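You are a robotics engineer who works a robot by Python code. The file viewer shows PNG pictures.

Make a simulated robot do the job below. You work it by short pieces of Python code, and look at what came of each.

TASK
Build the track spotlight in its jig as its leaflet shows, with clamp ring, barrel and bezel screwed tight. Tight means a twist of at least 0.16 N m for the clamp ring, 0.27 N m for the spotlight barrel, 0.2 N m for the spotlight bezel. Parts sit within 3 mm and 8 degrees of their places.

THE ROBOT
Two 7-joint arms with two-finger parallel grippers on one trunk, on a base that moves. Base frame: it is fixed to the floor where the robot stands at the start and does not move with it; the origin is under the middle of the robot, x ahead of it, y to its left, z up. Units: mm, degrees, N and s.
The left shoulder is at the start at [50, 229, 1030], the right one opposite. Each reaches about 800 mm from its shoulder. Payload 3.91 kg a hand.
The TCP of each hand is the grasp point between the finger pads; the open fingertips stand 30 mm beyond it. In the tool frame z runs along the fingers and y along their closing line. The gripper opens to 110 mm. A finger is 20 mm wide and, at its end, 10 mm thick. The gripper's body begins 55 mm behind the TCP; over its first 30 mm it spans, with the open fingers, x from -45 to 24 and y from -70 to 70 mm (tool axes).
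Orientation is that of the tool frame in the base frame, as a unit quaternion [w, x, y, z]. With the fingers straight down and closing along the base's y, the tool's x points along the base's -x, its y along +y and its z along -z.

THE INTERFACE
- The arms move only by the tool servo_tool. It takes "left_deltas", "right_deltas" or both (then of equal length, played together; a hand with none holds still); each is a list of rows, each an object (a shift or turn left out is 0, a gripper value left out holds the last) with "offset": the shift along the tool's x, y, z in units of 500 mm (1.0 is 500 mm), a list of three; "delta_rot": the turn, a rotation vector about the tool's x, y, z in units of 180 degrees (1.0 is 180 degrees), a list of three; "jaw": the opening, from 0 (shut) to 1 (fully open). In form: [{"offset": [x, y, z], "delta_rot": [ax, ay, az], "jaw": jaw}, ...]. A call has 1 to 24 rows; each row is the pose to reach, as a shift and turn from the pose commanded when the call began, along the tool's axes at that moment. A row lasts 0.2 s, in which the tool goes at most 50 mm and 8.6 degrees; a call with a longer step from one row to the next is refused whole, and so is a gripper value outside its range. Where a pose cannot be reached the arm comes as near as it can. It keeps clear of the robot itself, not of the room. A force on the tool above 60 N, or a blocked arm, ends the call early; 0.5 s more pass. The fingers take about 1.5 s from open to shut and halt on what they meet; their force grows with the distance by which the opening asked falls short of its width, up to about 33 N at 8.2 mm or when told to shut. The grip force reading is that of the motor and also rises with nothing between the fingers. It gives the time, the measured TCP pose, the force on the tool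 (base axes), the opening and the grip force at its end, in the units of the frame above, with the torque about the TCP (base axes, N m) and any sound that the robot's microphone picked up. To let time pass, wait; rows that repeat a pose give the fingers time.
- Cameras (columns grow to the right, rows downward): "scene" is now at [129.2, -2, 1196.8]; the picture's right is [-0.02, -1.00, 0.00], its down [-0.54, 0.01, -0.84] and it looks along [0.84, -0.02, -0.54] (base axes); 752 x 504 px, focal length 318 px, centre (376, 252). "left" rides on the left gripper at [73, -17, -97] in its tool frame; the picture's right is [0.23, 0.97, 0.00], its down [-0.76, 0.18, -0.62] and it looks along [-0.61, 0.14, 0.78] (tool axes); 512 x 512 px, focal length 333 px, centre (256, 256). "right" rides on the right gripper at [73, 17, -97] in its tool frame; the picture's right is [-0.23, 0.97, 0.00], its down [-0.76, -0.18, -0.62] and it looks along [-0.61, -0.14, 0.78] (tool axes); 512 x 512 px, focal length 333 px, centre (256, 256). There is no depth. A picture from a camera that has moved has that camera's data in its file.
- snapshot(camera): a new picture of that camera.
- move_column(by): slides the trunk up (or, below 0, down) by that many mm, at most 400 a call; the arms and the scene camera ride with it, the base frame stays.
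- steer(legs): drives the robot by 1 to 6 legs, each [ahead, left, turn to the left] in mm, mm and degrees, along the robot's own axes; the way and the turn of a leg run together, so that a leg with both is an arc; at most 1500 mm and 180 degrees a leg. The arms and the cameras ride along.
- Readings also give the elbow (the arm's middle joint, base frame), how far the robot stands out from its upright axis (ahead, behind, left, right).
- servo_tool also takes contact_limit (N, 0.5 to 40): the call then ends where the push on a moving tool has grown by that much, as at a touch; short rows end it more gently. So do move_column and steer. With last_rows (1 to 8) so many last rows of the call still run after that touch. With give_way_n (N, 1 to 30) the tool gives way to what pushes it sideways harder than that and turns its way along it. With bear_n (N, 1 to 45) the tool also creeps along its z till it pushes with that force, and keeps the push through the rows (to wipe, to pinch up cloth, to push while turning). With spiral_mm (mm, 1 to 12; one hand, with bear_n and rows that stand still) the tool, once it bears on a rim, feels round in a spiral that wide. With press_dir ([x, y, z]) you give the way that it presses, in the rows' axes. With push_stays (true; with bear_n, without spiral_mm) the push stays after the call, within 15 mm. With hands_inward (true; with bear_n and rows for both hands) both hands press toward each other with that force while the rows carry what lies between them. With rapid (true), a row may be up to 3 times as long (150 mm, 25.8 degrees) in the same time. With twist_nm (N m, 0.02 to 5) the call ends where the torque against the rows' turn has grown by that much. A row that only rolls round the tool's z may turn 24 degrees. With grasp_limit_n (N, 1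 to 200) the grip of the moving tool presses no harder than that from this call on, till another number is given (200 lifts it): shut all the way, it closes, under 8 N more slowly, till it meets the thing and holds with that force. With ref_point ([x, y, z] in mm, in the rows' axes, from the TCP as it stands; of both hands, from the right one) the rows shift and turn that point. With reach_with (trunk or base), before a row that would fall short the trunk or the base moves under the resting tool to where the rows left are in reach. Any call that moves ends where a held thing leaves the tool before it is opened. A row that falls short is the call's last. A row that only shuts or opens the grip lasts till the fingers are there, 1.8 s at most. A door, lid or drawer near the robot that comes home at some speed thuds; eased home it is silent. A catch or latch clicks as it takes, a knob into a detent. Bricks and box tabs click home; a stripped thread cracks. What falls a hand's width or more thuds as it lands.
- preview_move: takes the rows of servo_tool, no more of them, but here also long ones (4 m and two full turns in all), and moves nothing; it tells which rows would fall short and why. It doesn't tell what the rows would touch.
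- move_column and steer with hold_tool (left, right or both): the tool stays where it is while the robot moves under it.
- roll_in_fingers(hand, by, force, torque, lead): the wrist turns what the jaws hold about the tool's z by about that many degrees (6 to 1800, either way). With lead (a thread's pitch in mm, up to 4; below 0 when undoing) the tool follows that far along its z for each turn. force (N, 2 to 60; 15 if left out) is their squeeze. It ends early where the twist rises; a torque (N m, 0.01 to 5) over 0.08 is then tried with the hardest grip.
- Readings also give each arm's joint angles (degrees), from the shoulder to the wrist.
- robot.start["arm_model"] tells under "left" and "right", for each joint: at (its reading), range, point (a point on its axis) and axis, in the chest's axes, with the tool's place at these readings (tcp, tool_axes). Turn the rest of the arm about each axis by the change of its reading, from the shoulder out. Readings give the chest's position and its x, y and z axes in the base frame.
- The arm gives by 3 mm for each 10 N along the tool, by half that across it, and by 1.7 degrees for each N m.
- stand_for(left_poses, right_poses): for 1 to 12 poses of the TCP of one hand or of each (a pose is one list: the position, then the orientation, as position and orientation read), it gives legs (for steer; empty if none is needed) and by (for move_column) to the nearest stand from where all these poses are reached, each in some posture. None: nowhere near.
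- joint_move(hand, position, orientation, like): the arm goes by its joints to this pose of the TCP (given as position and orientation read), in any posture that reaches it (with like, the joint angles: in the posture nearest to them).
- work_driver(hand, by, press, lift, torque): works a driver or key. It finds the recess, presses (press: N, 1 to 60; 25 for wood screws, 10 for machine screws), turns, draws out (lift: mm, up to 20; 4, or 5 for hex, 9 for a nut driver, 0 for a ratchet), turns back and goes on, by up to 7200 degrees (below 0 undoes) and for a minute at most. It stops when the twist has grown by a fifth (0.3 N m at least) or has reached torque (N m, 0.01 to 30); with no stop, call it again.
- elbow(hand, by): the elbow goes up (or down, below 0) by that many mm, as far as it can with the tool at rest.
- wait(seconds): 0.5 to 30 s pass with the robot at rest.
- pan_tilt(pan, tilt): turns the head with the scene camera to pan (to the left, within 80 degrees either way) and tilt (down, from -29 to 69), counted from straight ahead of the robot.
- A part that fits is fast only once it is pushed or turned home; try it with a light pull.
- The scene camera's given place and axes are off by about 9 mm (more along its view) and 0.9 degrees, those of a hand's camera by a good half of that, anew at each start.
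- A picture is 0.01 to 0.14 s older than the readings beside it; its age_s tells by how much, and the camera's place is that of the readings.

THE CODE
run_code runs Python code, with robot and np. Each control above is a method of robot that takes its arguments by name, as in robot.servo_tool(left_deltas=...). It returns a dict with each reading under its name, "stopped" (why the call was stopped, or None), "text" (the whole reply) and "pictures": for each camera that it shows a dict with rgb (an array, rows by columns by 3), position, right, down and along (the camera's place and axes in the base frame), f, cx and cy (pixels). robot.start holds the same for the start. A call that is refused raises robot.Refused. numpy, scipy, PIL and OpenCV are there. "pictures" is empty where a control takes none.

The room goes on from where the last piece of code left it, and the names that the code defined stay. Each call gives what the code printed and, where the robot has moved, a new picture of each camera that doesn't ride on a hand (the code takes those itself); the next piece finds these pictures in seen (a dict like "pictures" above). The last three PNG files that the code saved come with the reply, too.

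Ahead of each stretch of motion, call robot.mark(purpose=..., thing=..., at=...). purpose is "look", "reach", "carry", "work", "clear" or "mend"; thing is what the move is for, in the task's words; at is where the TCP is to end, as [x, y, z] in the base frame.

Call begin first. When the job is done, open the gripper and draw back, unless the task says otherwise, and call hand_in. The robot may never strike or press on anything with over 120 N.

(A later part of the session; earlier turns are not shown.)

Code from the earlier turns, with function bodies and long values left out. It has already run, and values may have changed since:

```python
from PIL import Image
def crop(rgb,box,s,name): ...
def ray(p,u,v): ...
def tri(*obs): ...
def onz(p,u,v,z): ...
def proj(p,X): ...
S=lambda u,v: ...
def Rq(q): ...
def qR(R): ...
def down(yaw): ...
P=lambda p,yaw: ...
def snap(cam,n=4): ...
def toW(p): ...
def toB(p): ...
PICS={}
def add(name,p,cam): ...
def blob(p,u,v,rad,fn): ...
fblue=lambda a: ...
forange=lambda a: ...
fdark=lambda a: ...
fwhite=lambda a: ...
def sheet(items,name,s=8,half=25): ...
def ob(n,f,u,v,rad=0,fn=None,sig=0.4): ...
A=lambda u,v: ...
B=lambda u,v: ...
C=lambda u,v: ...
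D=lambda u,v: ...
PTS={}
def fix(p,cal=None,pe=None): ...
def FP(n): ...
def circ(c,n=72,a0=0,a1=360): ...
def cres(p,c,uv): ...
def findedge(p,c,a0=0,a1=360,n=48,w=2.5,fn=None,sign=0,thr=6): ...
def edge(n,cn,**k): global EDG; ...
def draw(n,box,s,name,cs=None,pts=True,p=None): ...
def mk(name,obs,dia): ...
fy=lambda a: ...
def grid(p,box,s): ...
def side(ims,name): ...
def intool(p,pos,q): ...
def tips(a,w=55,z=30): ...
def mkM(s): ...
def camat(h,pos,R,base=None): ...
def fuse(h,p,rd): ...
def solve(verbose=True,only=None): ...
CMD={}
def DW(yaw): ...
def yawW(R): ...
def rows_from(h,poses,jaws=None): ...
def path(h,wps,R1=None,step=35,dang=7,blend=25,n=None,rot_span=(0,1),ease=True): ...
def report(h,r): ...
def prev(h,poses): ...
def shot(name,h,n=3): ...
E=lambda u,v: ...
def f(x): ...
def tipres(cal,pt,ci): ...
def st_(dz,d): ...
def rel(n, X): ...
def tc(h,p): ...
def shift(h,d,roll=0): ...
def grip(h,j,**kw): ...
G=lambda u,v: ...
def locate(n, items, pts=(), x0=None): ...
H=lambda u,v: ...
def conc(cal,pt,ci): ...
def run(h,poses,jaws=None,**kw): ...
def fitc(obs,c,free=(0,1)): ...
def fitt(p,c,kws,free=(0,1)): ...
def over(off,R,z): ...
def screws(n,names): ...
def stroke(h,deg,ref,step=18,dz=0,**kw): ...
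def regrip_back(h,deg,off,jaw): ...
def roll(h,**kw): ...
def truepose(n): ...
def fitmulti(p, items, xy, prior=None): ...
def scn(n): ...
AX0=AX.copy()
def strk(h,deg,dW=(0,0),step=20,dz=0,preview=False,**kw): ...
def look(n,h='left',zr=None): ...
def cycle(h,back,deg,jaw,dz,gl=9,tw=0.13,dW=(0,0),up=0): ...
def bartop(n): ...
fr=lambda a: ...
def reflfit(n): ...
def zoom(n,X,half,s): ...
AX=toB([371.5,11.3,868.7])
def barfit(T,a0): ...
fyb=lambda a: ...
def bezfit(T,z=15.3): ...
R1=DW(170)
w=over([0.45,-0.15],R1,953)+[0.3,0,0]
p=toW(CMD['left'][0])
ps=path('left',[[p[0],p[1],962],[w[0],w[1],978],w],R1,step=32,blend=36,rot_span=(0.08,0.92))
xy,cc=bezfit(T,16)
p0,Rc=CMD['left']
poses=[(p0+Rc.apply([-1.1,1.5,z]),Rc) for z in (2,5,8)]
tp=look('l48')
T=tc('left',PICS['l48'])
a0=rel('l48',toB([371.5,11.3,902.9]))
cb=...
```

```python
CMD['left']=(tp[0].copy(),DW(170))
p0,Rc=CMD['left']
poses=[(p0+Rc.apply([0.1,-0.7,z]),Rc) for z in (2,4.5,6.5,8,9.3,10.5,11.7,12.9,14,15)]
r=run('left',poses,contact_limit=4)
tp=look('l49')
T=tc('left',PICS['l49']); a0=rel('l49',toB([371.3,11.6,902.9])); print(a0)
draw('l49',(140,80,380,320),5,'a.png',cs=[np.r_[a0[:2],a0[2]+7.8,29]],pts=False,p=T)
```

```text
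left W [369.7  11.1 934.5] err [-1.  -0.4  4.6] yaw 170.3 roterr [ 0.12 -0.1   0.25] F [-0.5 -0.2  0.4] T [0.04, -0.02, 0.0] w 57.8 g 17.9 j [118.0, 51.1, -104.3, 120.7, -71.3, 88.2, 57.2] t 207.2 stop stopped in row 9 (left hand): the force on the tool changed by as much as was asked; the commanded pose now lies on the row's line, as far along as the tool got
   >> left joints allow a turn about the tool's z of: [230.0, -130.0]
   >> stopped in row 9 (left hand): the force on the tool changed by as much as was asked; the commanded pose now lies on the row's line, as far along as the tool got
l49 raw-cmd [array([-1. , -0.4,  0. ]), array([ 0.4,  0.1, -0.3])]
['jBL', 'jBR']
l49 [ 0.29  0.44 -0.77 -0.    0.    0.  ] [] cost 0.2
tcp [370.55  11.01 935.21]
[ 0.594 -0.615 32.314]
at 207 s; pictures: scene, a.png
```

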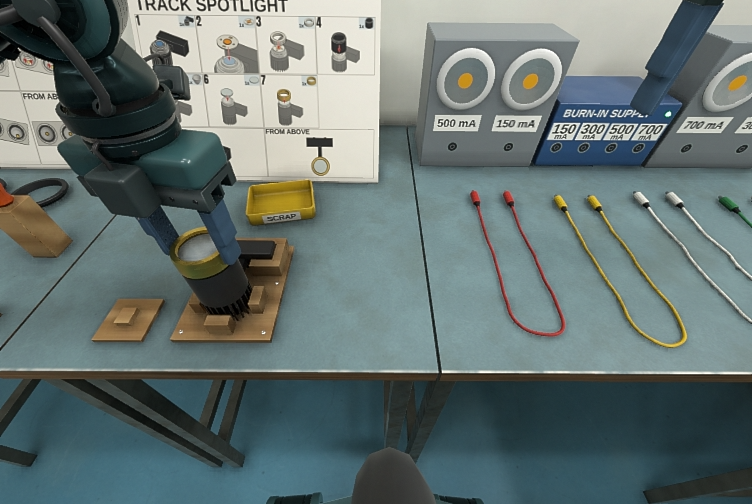

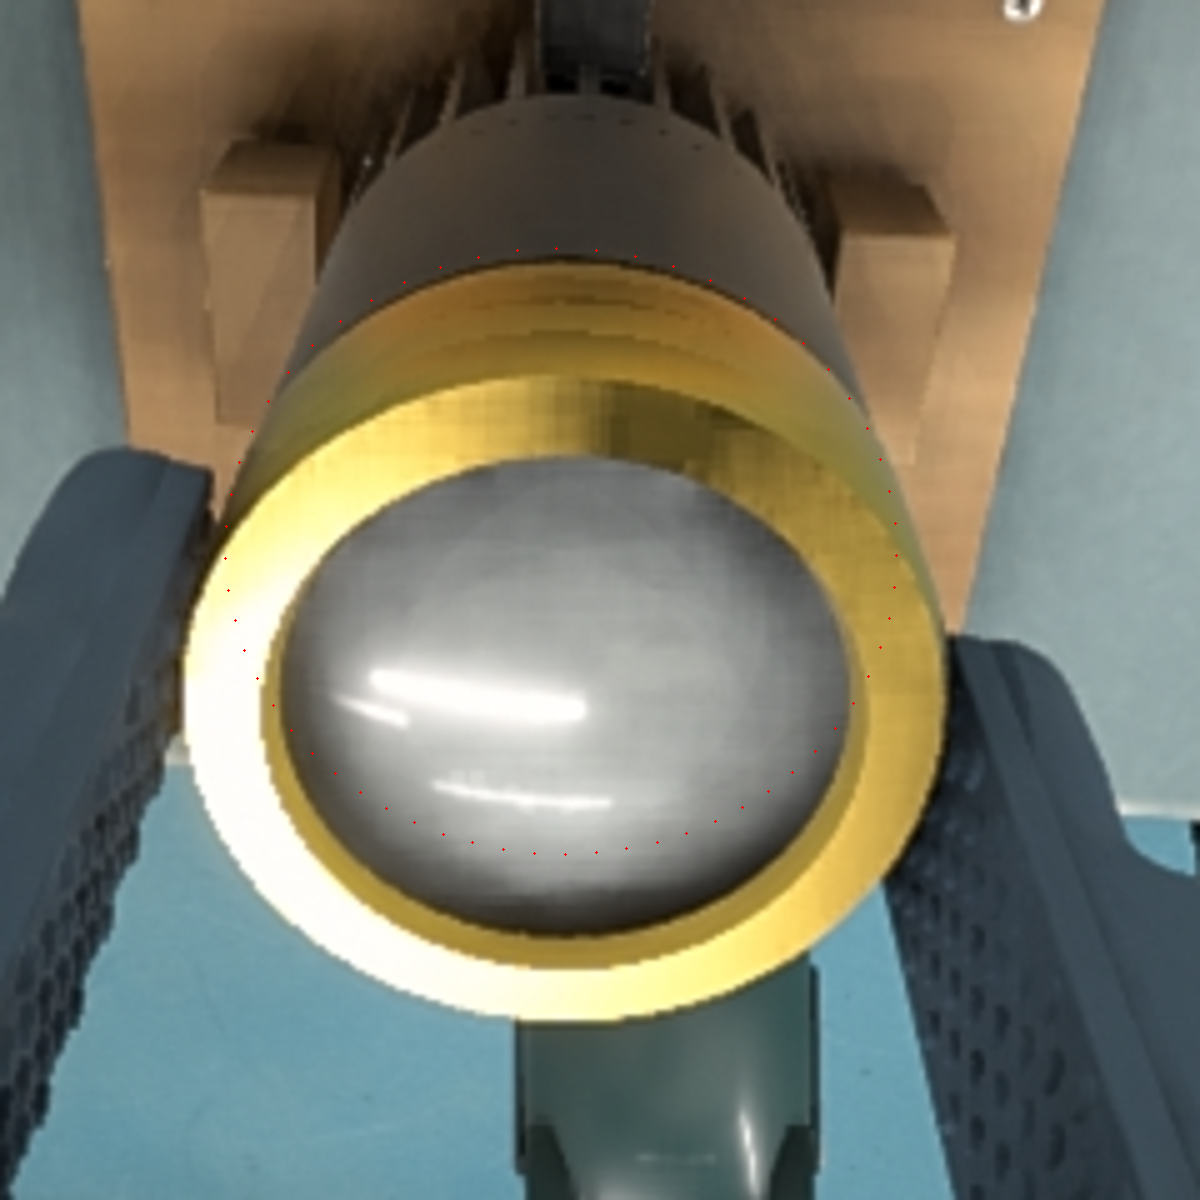

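```python
robot.mark(purpose='work',thing='spotlight bezel',at=[round(AX[0],1),round(AX[1],1),931.5])
CMD['left']=(tp[0].copy(),DW(170))
strk('left',215,preview=True)
r=stroke('left',215,[0.55,-0.15],step=20,bear_n=4,twist_nm=0.14)
ZT=[918.8]
def beztop(n):
    tp=look(n); T=tc('left',PICS[n]); z=tp[0][2]-ZT[0]
    c=fitt(T,[0.3,0,z,28.5],[dict(a0=140,a1=255,fn=fyb,sign=-1,w=4,n=50),dict(a0=-20,a1=50,w=2.5,n=30,thr=1.5)],free=(0,1,2)); ZT[0]=tp[0][2]-c[2]; print('bezel top z',ZT[0]); return tp,c
tp,c=beztop('l50')
draw('l50',(140,80,380,320),5,'a.png',cs=[],pts=False)
```

```text
every row is in reach
left W [371.7  10.2 934.6] err [ 0.1 -0.6  0. ] yaw -45.4 roterr [ 0.    0.   -0.39] F [-1.9  0.   3.5] T [0.02, 0.24, 0.03] w 57.6 g 18.6 j [98.3, 51.7, -81.6, 120.4, -77.8, 100.1, -155.4] t 209.9 stop None
   >> left joints allow a turn about the tool's z of: [10.0, -330.0]
l50 raw-cmd [array([ 0.1, -0.6,  0. ]), array([-0.3,  0.4, -0.4])]
['jFL', 'jFR', 'jBL']
l50 [ 0.05  0.   -0.22  0.    0.01 -0.01] [] cost 0.1
tcp [371.44  10.84 934.57]
fit in tool [ 0.53 -0.01 15.95] dia 57.0 n [50, 30] rms 0.63
bezel top z 918.6204929771601
at 210 s; pictures: scene, a.png
```

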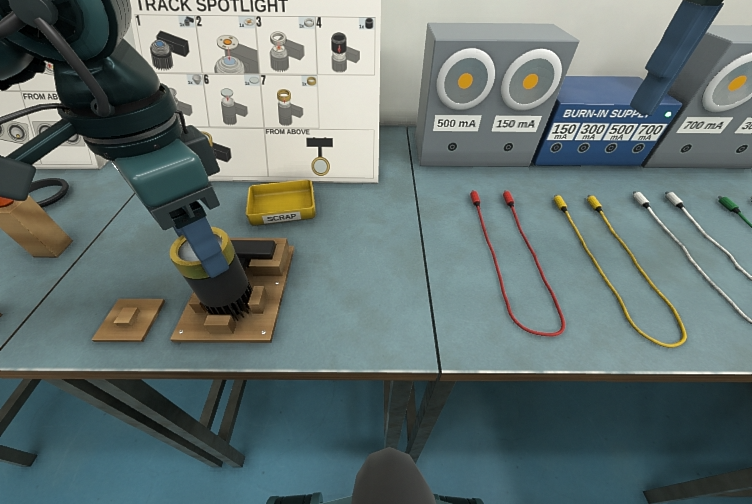

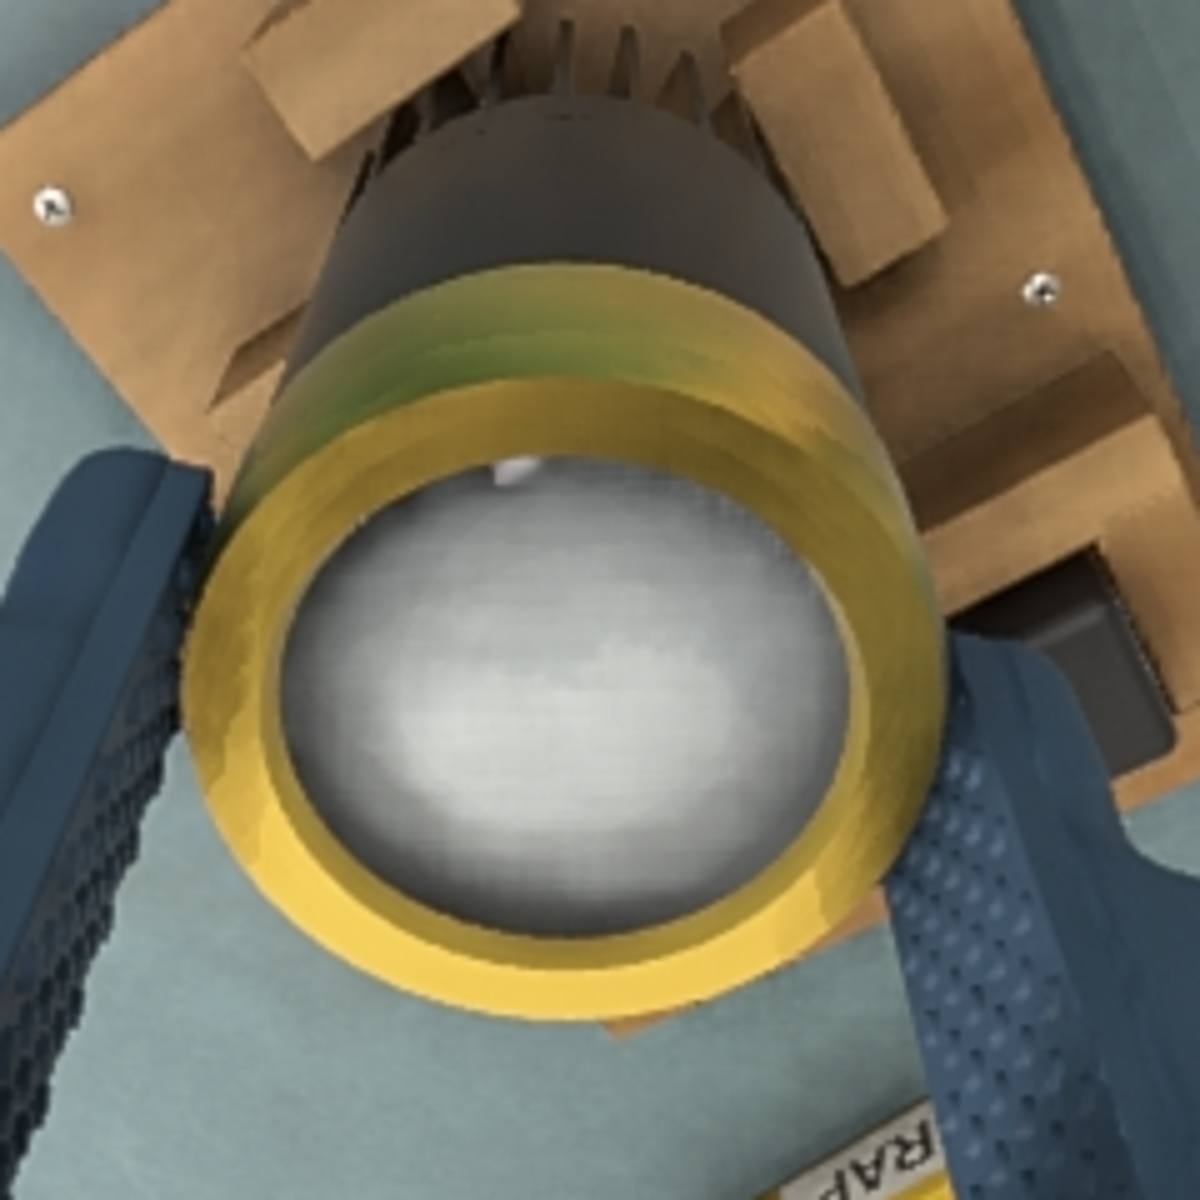

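```python
CMD['left']=(tp[0].copy(),DW(-45))
strk('left',-285,preview=True,step=23.5)
r=cycle('left',285,285,0.62,0.75,dW=(-1.1,0.3),up=1.0)
tp,c=beztop('l51')
draw('l51',(140,80,380,320),5,'a.png',cs=[],pts=False)
```

```text
every row is in reach
left W [371.7  10.8 933. ] err [ 0.3 -0.1 -1.6] yaw -45.1 roterr [-0.09  0.14 -0.13] F [ 0.6 -0.2 -0.2] T [0.01, 0.01, -0.03] w 68.6 g 0.1 j [98.2, 51.7, -81.7, 120.2, -77.9, 100.0, -155.2] t 210.4 stop None
   >> left joints allow a turn about the tool's z of: [10.0, -330.0]
left W [370.7  10.3 932.8] err [ 0.4 -0.9 -2.8] yaw -119.6 roterr [0.  0.  0.4] F [-0.5 -0.6 -0.3] T [0.03, 0.03, 0.01] w 68.6 g 0.0 j [114.5, 51.6, -100.4, 120.6, -72.5, 90.1, 128.0] t 213.6 stop None
   >> left joints allow a turn about the tool's z of: [300.0, -60.0]
left W [370.9  10.1 932.8] err [ 0.6 -1.  -2.8] yaw -120.1 roterr [ 0.07 -0.09 -0.07] F [ 0.  -0.6  0. ] T [0.02, -0.01, 0.0] w 58.8 g 6.5 j [114.4, 51.6, -100.4, 120.6, -72.5, 90.1, 127.5] t 214.7 stop None
   >> left joints allow a turn about the tool's z of: [300.0, -60.0]
left W [371.1  11.2 932.2] err [ 0.7  0.  -2.6] yaw -44.9 roterr [-0.14 -0.09  0.12] F [ 0.3 -1.3 -0.1] T [0.0, 0.02, -0.04] w 58.8 g 6.3 j [97.4, 51.9, -81.4, 120.9, -78.7, 99.8, -154.8] t 218.6 stop None
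   >> left joints allow a turn about the tool's z of: [10.0, -330.0]
l51 raw-cmd [array([ 0.7,  0. , -2.6]), array([ 1.8,  1.2, -2.9])]
['jFL', 'jFR', 'jBL']
l51 [-0.62  0.72 -0.5  -0.01 -0.02  0.01] [] cost 0.3
tcp [371.45  11.05 932.89]
fit in tool [ 0.76 -0.02 15.16] dia 57.0 n [50, 29] rms 0.69
bezel top z 917.7361455997524
at 219 s; pictures: scene, a.png
```

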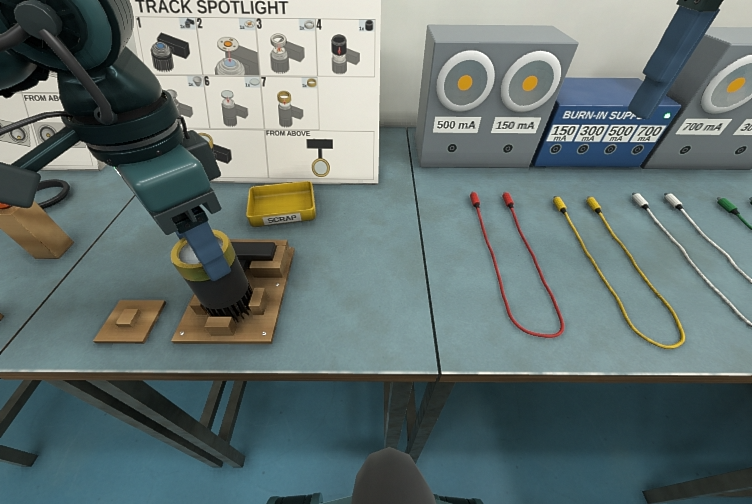

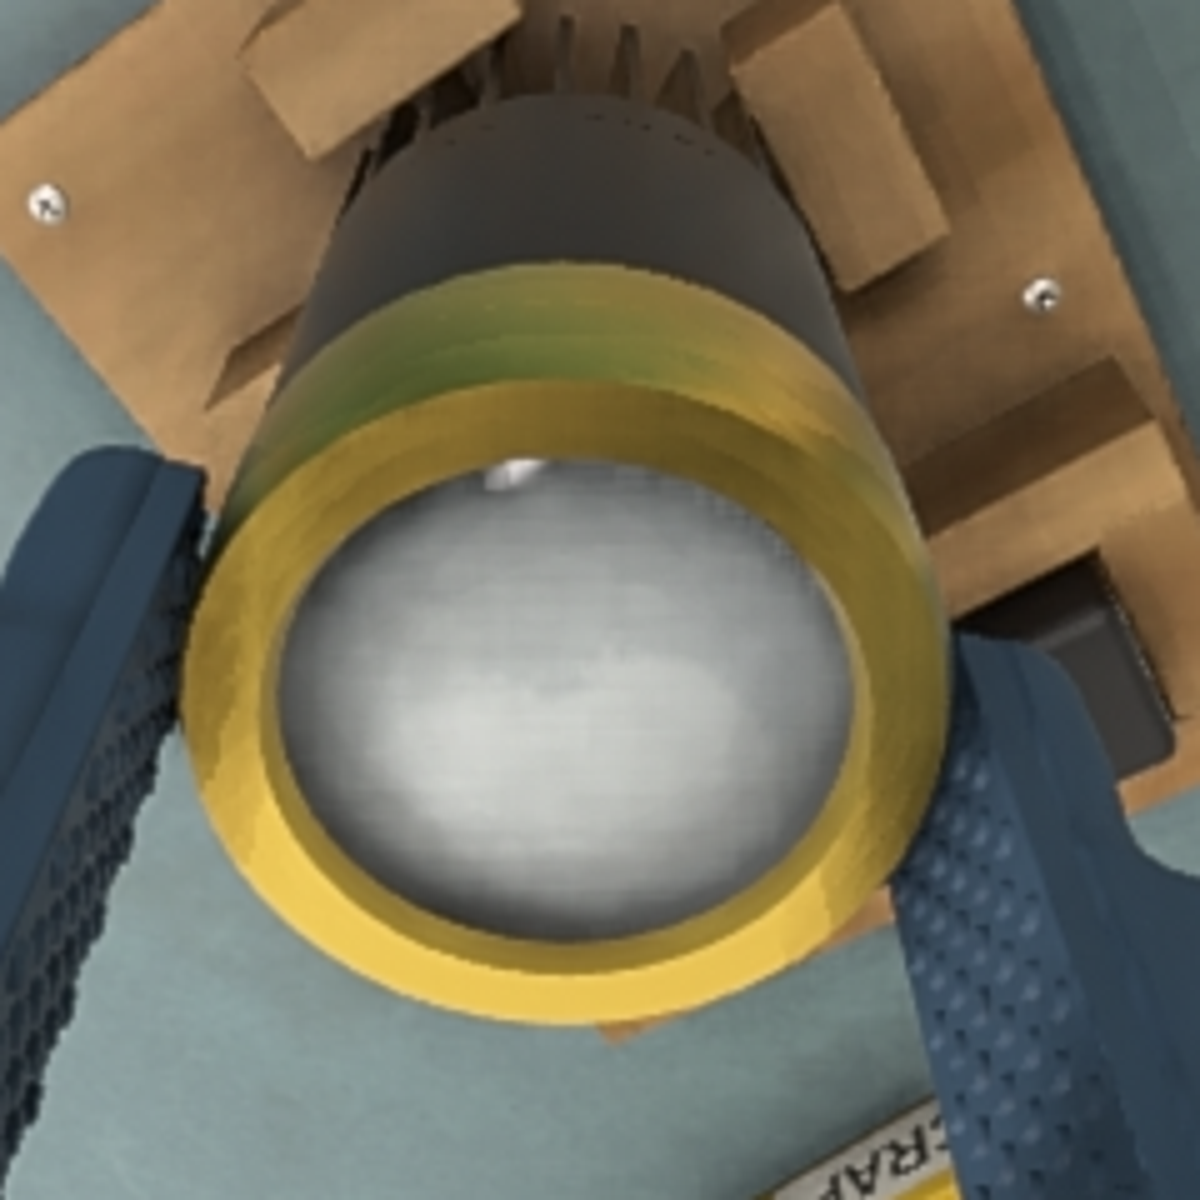

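```python
r=cycle('left',285,285,0.62,0.78,gl=8)
if not r['stopped']:
    grip('left',0.62); strk('left',-285,step=23.5); grip('left',0.0,grasp_limit_n=8)
    r=strk('left',285,step=12.2,dz=0.78,twist_nm=0.12)
tp,c=beztop('l52')
draw('l52',(140,80,380,320),5,'a.png',cs=[],pts=False)
```

```text
left W [371.   10.4 932.6] err [ 0.7 -0.7 -2.2] yaw -44.9 roterr [-0.14 -0.09  0.12] F [-0.3  0.4  0.2] T [-0.04, -0.01, 0.01] w 68.6 g 0.0 j [97.4, 51.9, -81.3, 120.9, -78.6, 99.9, -154.7] t 220.0 stop None
   >> left joints allow a turn about the tool's z of: [10.0, -330.0]
left W [371.3  10.5 932.1] err [ 1.  -0.6 -2.7] yaw -119.9 roterr [ 0.22 -0.26  0.15] F [-0.8  1.   0. ] T [0.01, -0.01, 0.02] w 68.6 g 0.0 j [114.3, 51.4, -100.3, 120.7, -72.8, 90.3, 128.1] t 222.9 stop None
   >> left joints allow a turn about the tool's z of: [300.0, -60.0]
left W [371.3  10.5 932.1] err [ 1.  -0.6 -2.7] yaw -119.9 roterr [ 0.22 -0.26  0.15] F [-0.5  1.1 -0.1] T [-0.03, 0.0, -0.01] w 58.2 g 5.6 j [114.3, 51.4, -100.3, 120.7, -72.8, 90.3, 128.1] t 224.1 stop None
   >> left joints allow a turn about the tool's z of: [300.0, -60.0]
left W [371.   10.7 933.5] err [ 0.7 -0.4 -0.5] yaw -45.3 roterr [-0.16 -0.2  -0.29] F [-0.4 -1.8  0.6] T [-0.02, -0.04, 0.03] w 58.5 g 5.0 j [98.4, 52.1, -82.5, 121.0, -78.3, 99.2, -155.1] t 227.7 stop None
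   >> left joints allow a turn about the tool's z of: [10.0, -330.0]
left W [371.   10.7 933.5] err [ 0.7 -0.4 -0.5] yaw -44.9 roterr [-0.16 -0.2   0.12] F [ 0.3  0.3 -0.7] T [-0.03, -0.01, 0.01] w 68.3 g 0.2 j [98.4, 52.1, -82.5, 121.0, -78.3, 99.2, -154.6] t 228.2 stop None
   >> left joints allow a turn about the tool's z of: [10.0, -330.0]
left W [370.3  11.4 930.3] err [-0.   0.3 -3.7] yaw -119.7 roterr [-0.09 -0.07  0.3 ] F [-0.1 -0.4  0. ] T [0.01, -0.02, 0.04] w 68.3 g 0.1 j [114.6, 51.5, -101.1, 120.7, -72.8, 89.5, 128.0] t 231.4 stop None
   >> left joints allow a turn about the tool's z of: [300.0, -60.0]
left W [370.6  11.5 930.3] err [ 0.3  0.4 -3.7] yaw -120.0 roterr [0.   0.   0.04] F [-0.7  0.2 -0.9] T [-0.01, 0.0, 0.01] w 58.4 g 6.0 j [114.6, 51.4, -101.0, 120.6, -72.8, 89.6, 127.6] t 232.3 stop None
   >> left joints allow a turn about the tool's z of: [300.0, -60.0]
left W [369.7  11.6 929.8] err [-0.6  0.5  0. ] yaw -38.4 roterr [-0.15 -0.21 -0.  ] F [-1.  -1.4 -0.2] T [-0.02, 0.01, -0.1] w 57.9 g 4.5 j [96.9, 52.1, -81.6, 121.3, -79.2, 99.3, -148.0] t 237.7 stop stopped in row 24 (left hand): the torque grew by the amount asked; the commanded pose is now the measured one
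   >> left joints allow a turn about the tool's z of: [20.0, -320.0]
   >> stopped in row 24 (left hand): the torque grew by the amount asked; the commanded pose is now the measured one
l52 raw-cmd [array([-0.6,  0.5,  0. ]), array([ 1.2, -0. , -0.4])]
['jFL', 'jFR', 'jBL']
l52 [-0.81  0.82 -0.65 -0.01 -0.   -0.01] [] cost 0.7
tcp [370.49  10.54 930.65]
fit in tool [-0.16 -0.1  14.88] dia 57.0 n [50, 30] rms 0.53
bezel top z 915.7689545461095
at 238 s; pictures: scene, a.png
```

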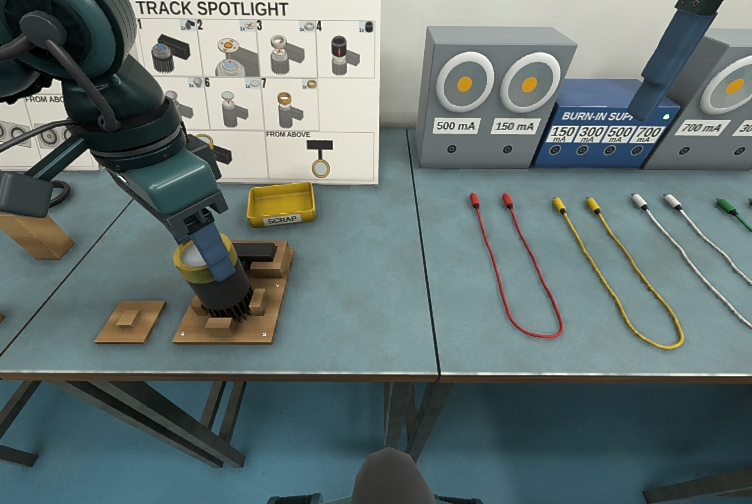

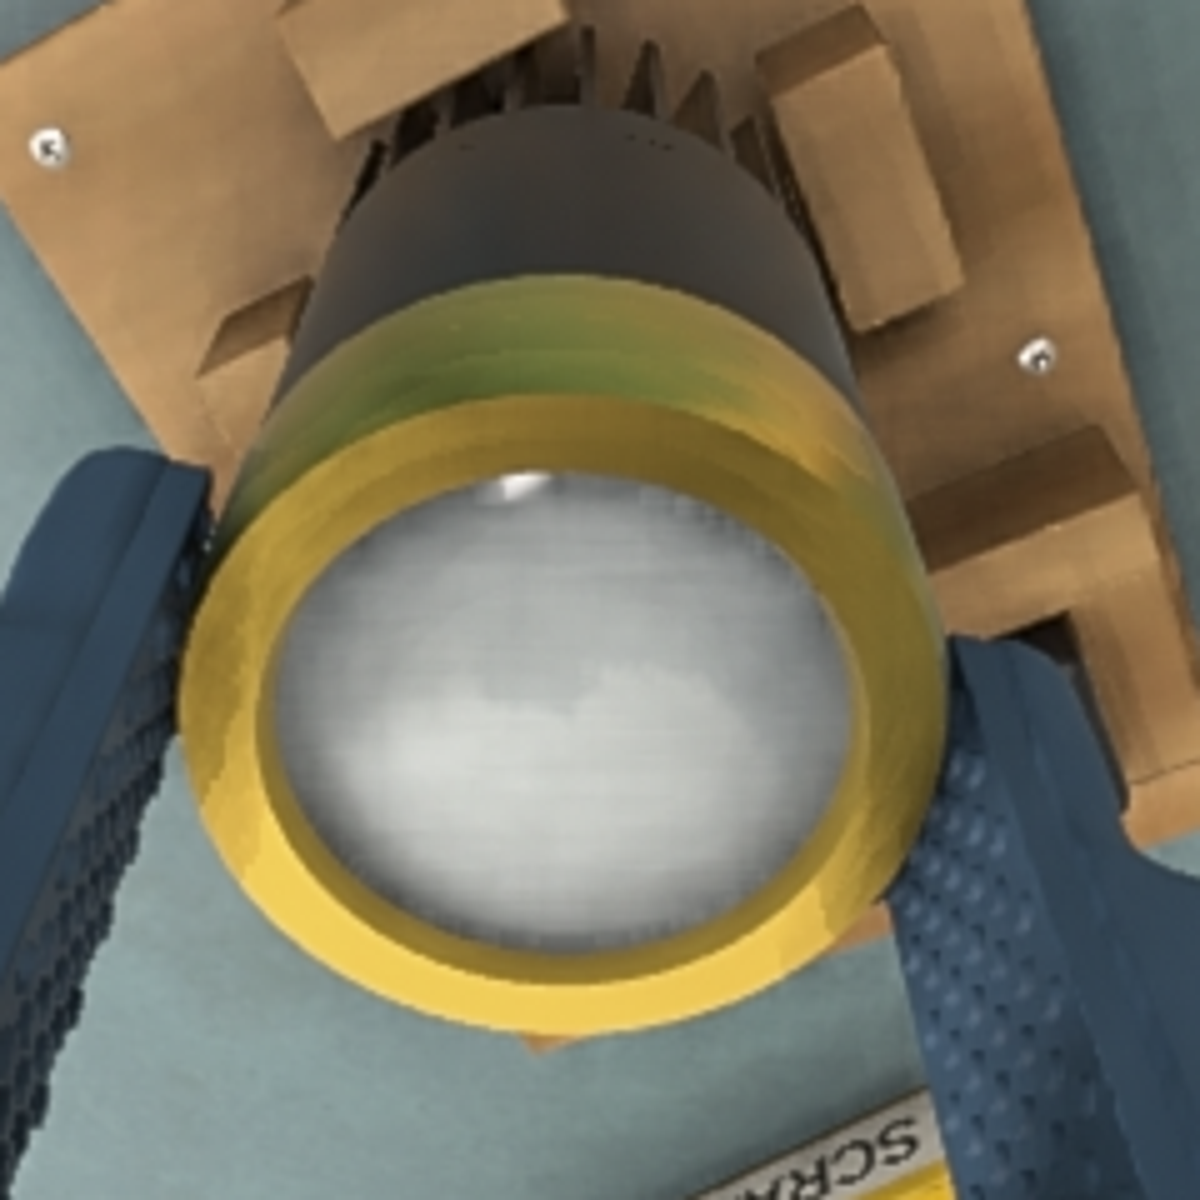

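```python
CMD['left']=(tp[0].copy(),CMD['left'][1])
r=grip('left',0.0,grasp_limit_n=33)
T0=r['left_wrist_torque'][2]; print(T0)
r=strk('left',18,step=1.0,twist_nm=round(0.28-min(T0,0.0),3) if T0<0.05 else round(0.28-T0,3))
tp,c=beztop('l53')
draw('l53',(140,80,380,320),5,'a.png',cs=[],pts=False)
```

```text
left W [369.8  11.5 929.8] err [-0.7  1.  -0.9] yaw -38.2 roterr [-0.15 -0.21  0.16] F [-0.6 -0.4 -0.2] T [0.01, 0.0, 0.0] w 57.3 g 32.0 j [96.9, 52.1, -81.6, 121.3, -79.2, 99.3, -147.9] t 238.2 stop None
   >> left joints allow a turn about the tool's z of: [20.0, -320.0]
0.0
left W [370.8  11.4 929.5] err [0.3 0.8 0. ] yaw -41.3 roterr [-0.18 -0.32 -0.  ] F [-1.  -0.9  0.1] T [-0.02, -0.01, -0.01] w 57.3 g 32.3 j [96.6, 52.2, -81.3, 121.2, -79.4, 99.5, -151.1] t 239.8 stop stopped in row 4 (left hand): the torque grew by the amount asked; the commanded pose is now the measured one
   >> left joints allow a turn about the tool's z of: [20.0, -320.0]
   >> stopped in row 4 (left hand): the torque grew by the amount asked; the commanded pose is now the measured one
l53 raw-cmd [array([0.3, 0.8, 0. ]), array([2. , 1.4, 2.1])]
['jFL', 'jFR', 'jBL']
l53 [-0.42 -0.26 -0.28  0.01 -0.   -0.  ] [] cost 0.1
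tcp [371.08  11.44 930.62]
fit in tool [-0.21 -0.05 14.84] dia 57.0 n [50, 30] rms 0.54
bezel top z 915.7800156982447
at 240 s; pictures: scene, a.png
```

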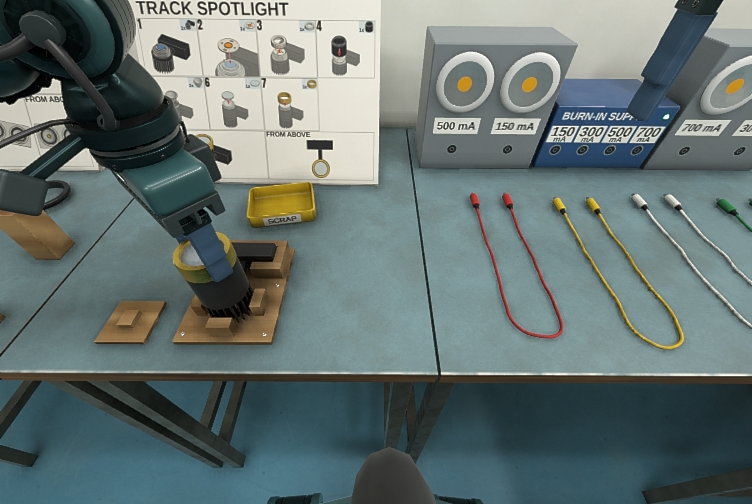

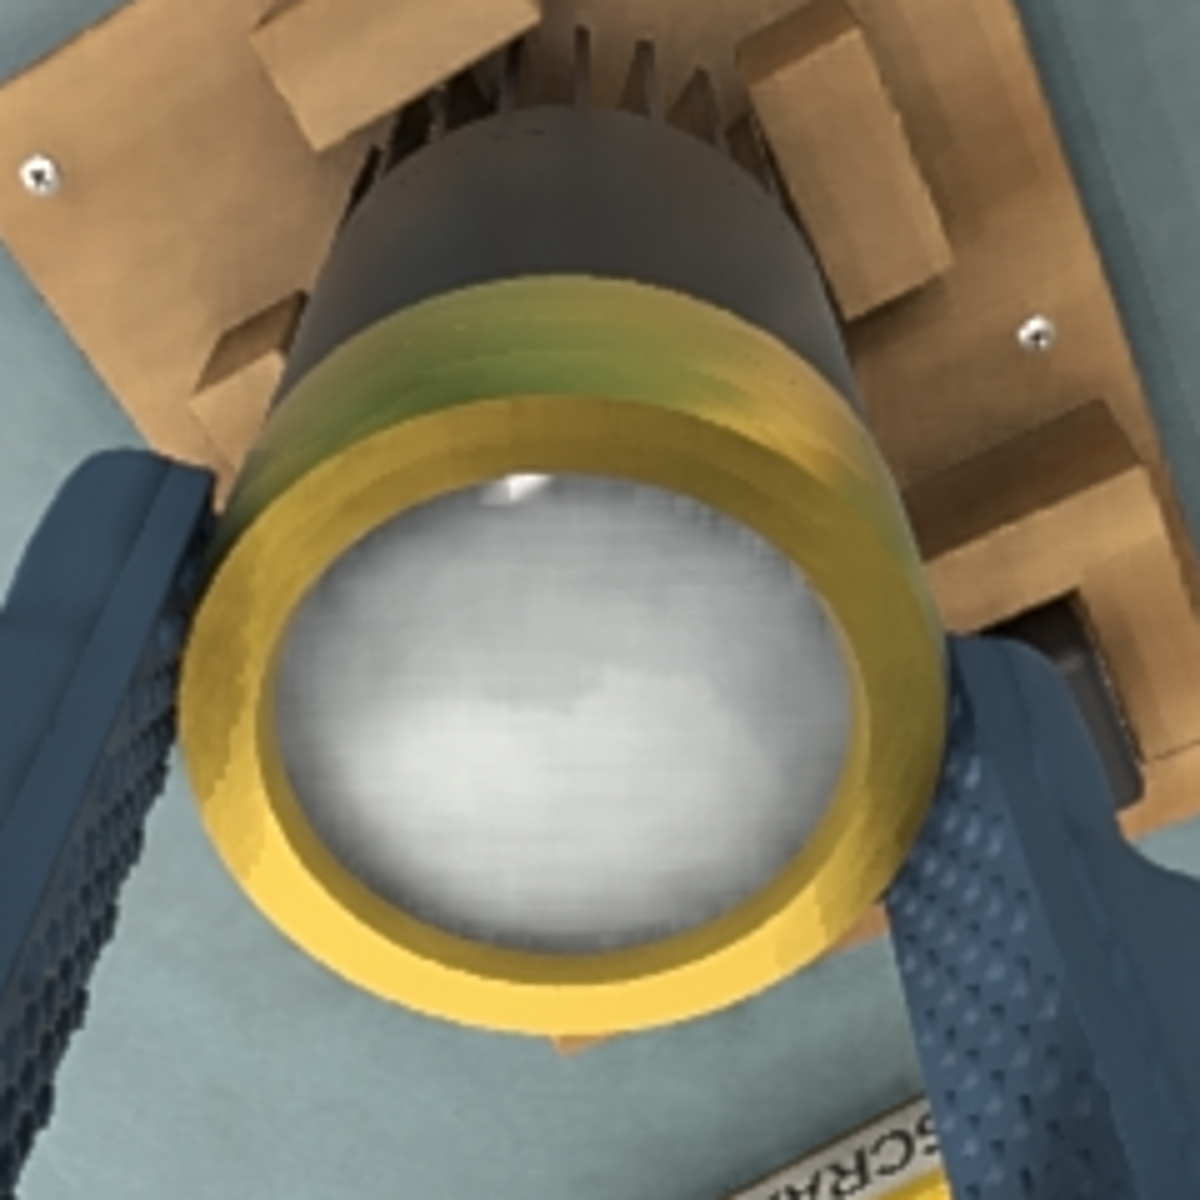

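```python
CMD['left']=(tp[0].copy(),DW(-41.3))
robot.mark(purpose='clear',thing='spotlight bezel',at=toB([340,120,1060]).round(1).tolist())
r=grip('left',0.72)
w0=toW(tp[0])
ps=path('left',[[w0[0],w0[1],1010],[340,120,1060]],DW(-10),step=32,blend=35,rot_span=(0.15,1.0))
prev('left',ps)
r=run('left',ps,list(np.linspace(0.75,1.0,len(ps))))
add('s11',snap('scene',6),'scene'); shot('l54','left')
crop(PICS['s11']['rgb'],(150,205,310,355),7,'a.png')
Image.fromarray(PICS['l54']['rgb']).resize((1024,1024),Image.LANCZOS).save('b.png')
scn('s11')
c=fitc([('s11',dict(fn=fyb,sign=1,w=2.5))],np.r_[toB([371,11.3,915.8]),22.8],free=(0,1))
```

```text
left W [370.8  11.5 929.5] err [-0.2  0.1 -1.1] yaw -41.1 roterr [-0.27 -0.18  0.17] F [-0.7 -0.1  0.1] T [-0.03, 0.02, -0.01] w 79.3 g 0.0 j [96.6, 52.2, -81.3, 121.2, -79.4, 99.5, -151.1] t 240.8 stop None
   >> left joints allow a turn about the tool's z of: [20.0, -320.0]
every row is in reach
left W [ 339.9  121.1 1060.1] err [-0.1  1.1  0.1] yaw -9.6 roterr [-0.2  -0.36  0.37] F [-0.4  0.2  0.4] T [-0.02, 0.01, 0.0] w 110.2 g 0.1 j [121.0, 66.9, -83.9, 114.2, -62.8, 115.1, -135.6] t 242.9 stop None
   >> left joints allow a turn about the tool's z of: [30.0, -310.0]
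l54 raw-cmd [array([-0.1,  1.1,  0.1]), array([-1. ,  1.3,  0.9])]
fit [367.68   8.02 915.8 ] dia 45.6 n [48] rms 1.2
at 243 s; pictures: scene, a.png, b.png
```

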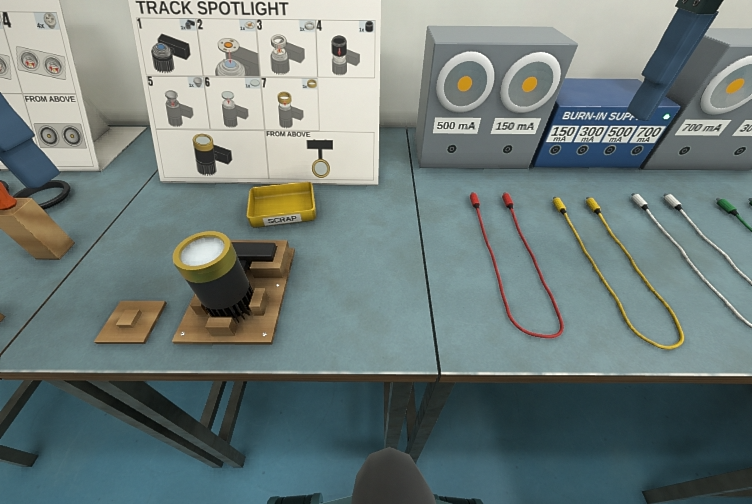

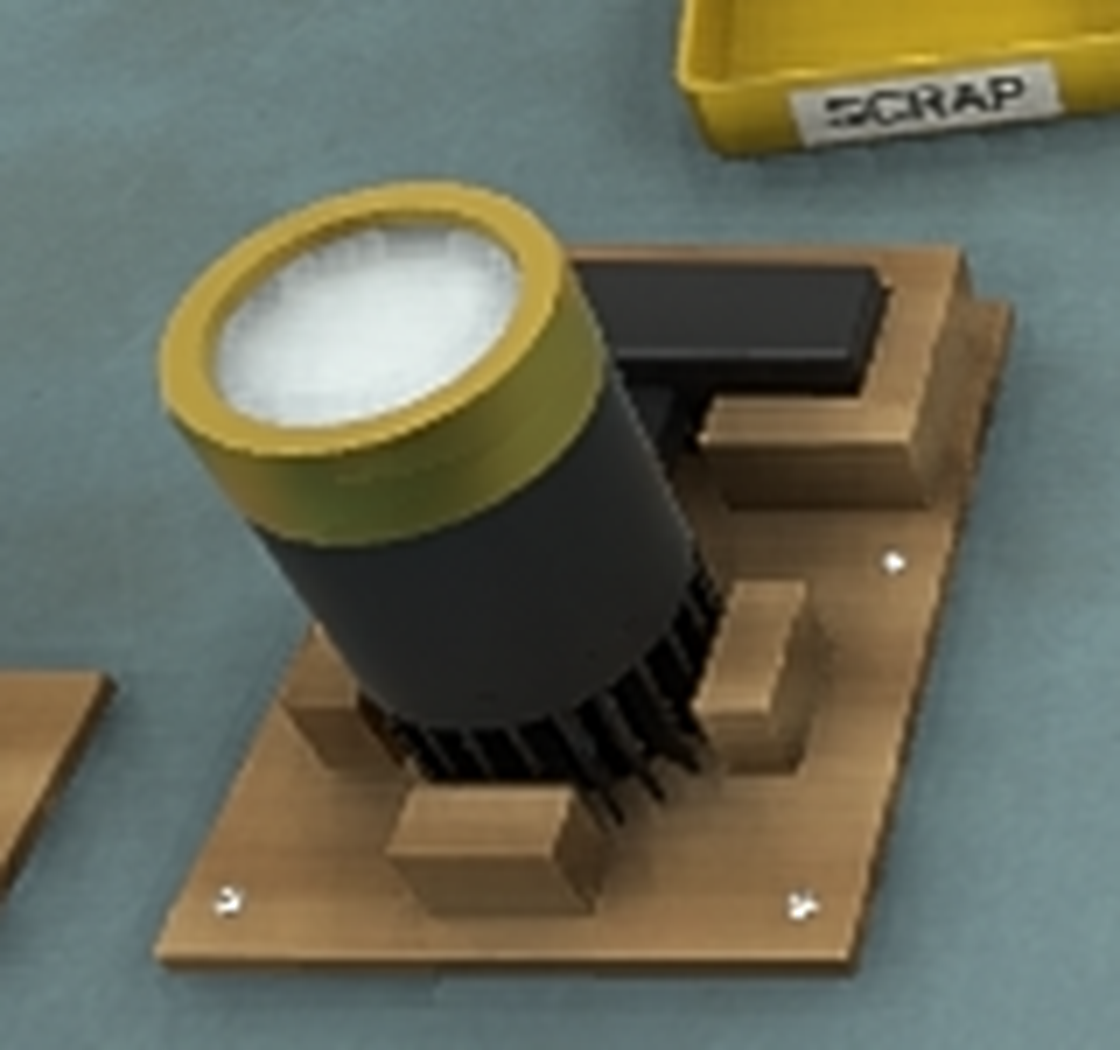

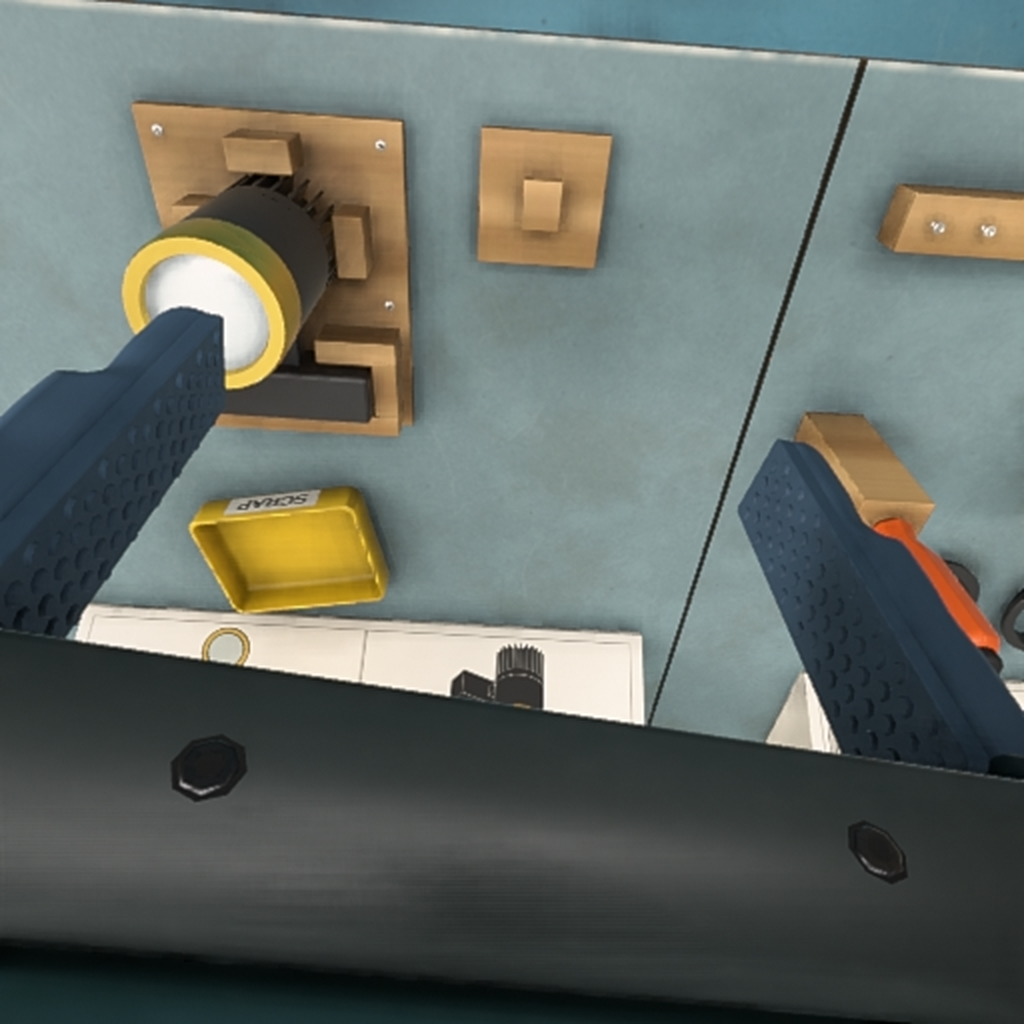

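```python
pts=[(a,np.array(blob(PICS['l54'],*proj(FP('l54'),PTS[a]),5,fwhite))) for a in('jFL','jFR','jBL')]
locate('l54',[],pts)
c=fitc([('l54',dict(fn=fy,sign=-1,w=2.5,a0=30,a1=260))],np.r_[toB([371,11.3,915.8]),28.5],free=(0,1,2))
print('offset from the start axis',(toW(c[:3])-toW(AX0))[:2].round(1))
draw('l54',(50,40,220,225),6,'a.png',cs=[c],pts=False)
```

```text
l54 [ 0.17 -0.07 -0.97  0.01 -0.01  0.  ] [] cost 0.4
fit [370.86  12.04 917.49] dia 57.0 n [48] rms 0.17
offset from the start axis [0.6 1.2]
at 243 s; pictures: a.png
```

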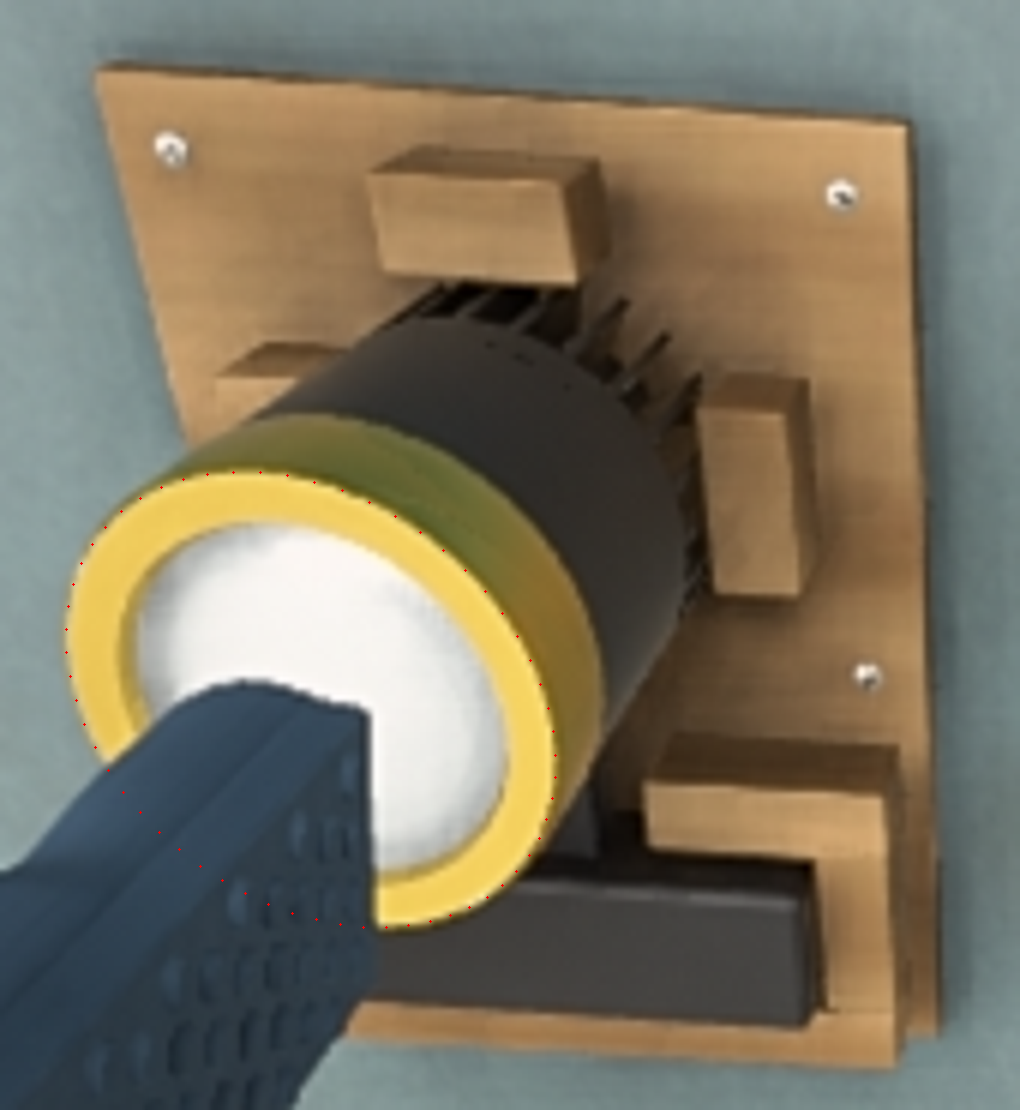

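Request:
hand_in()

```text
Handed in.
```

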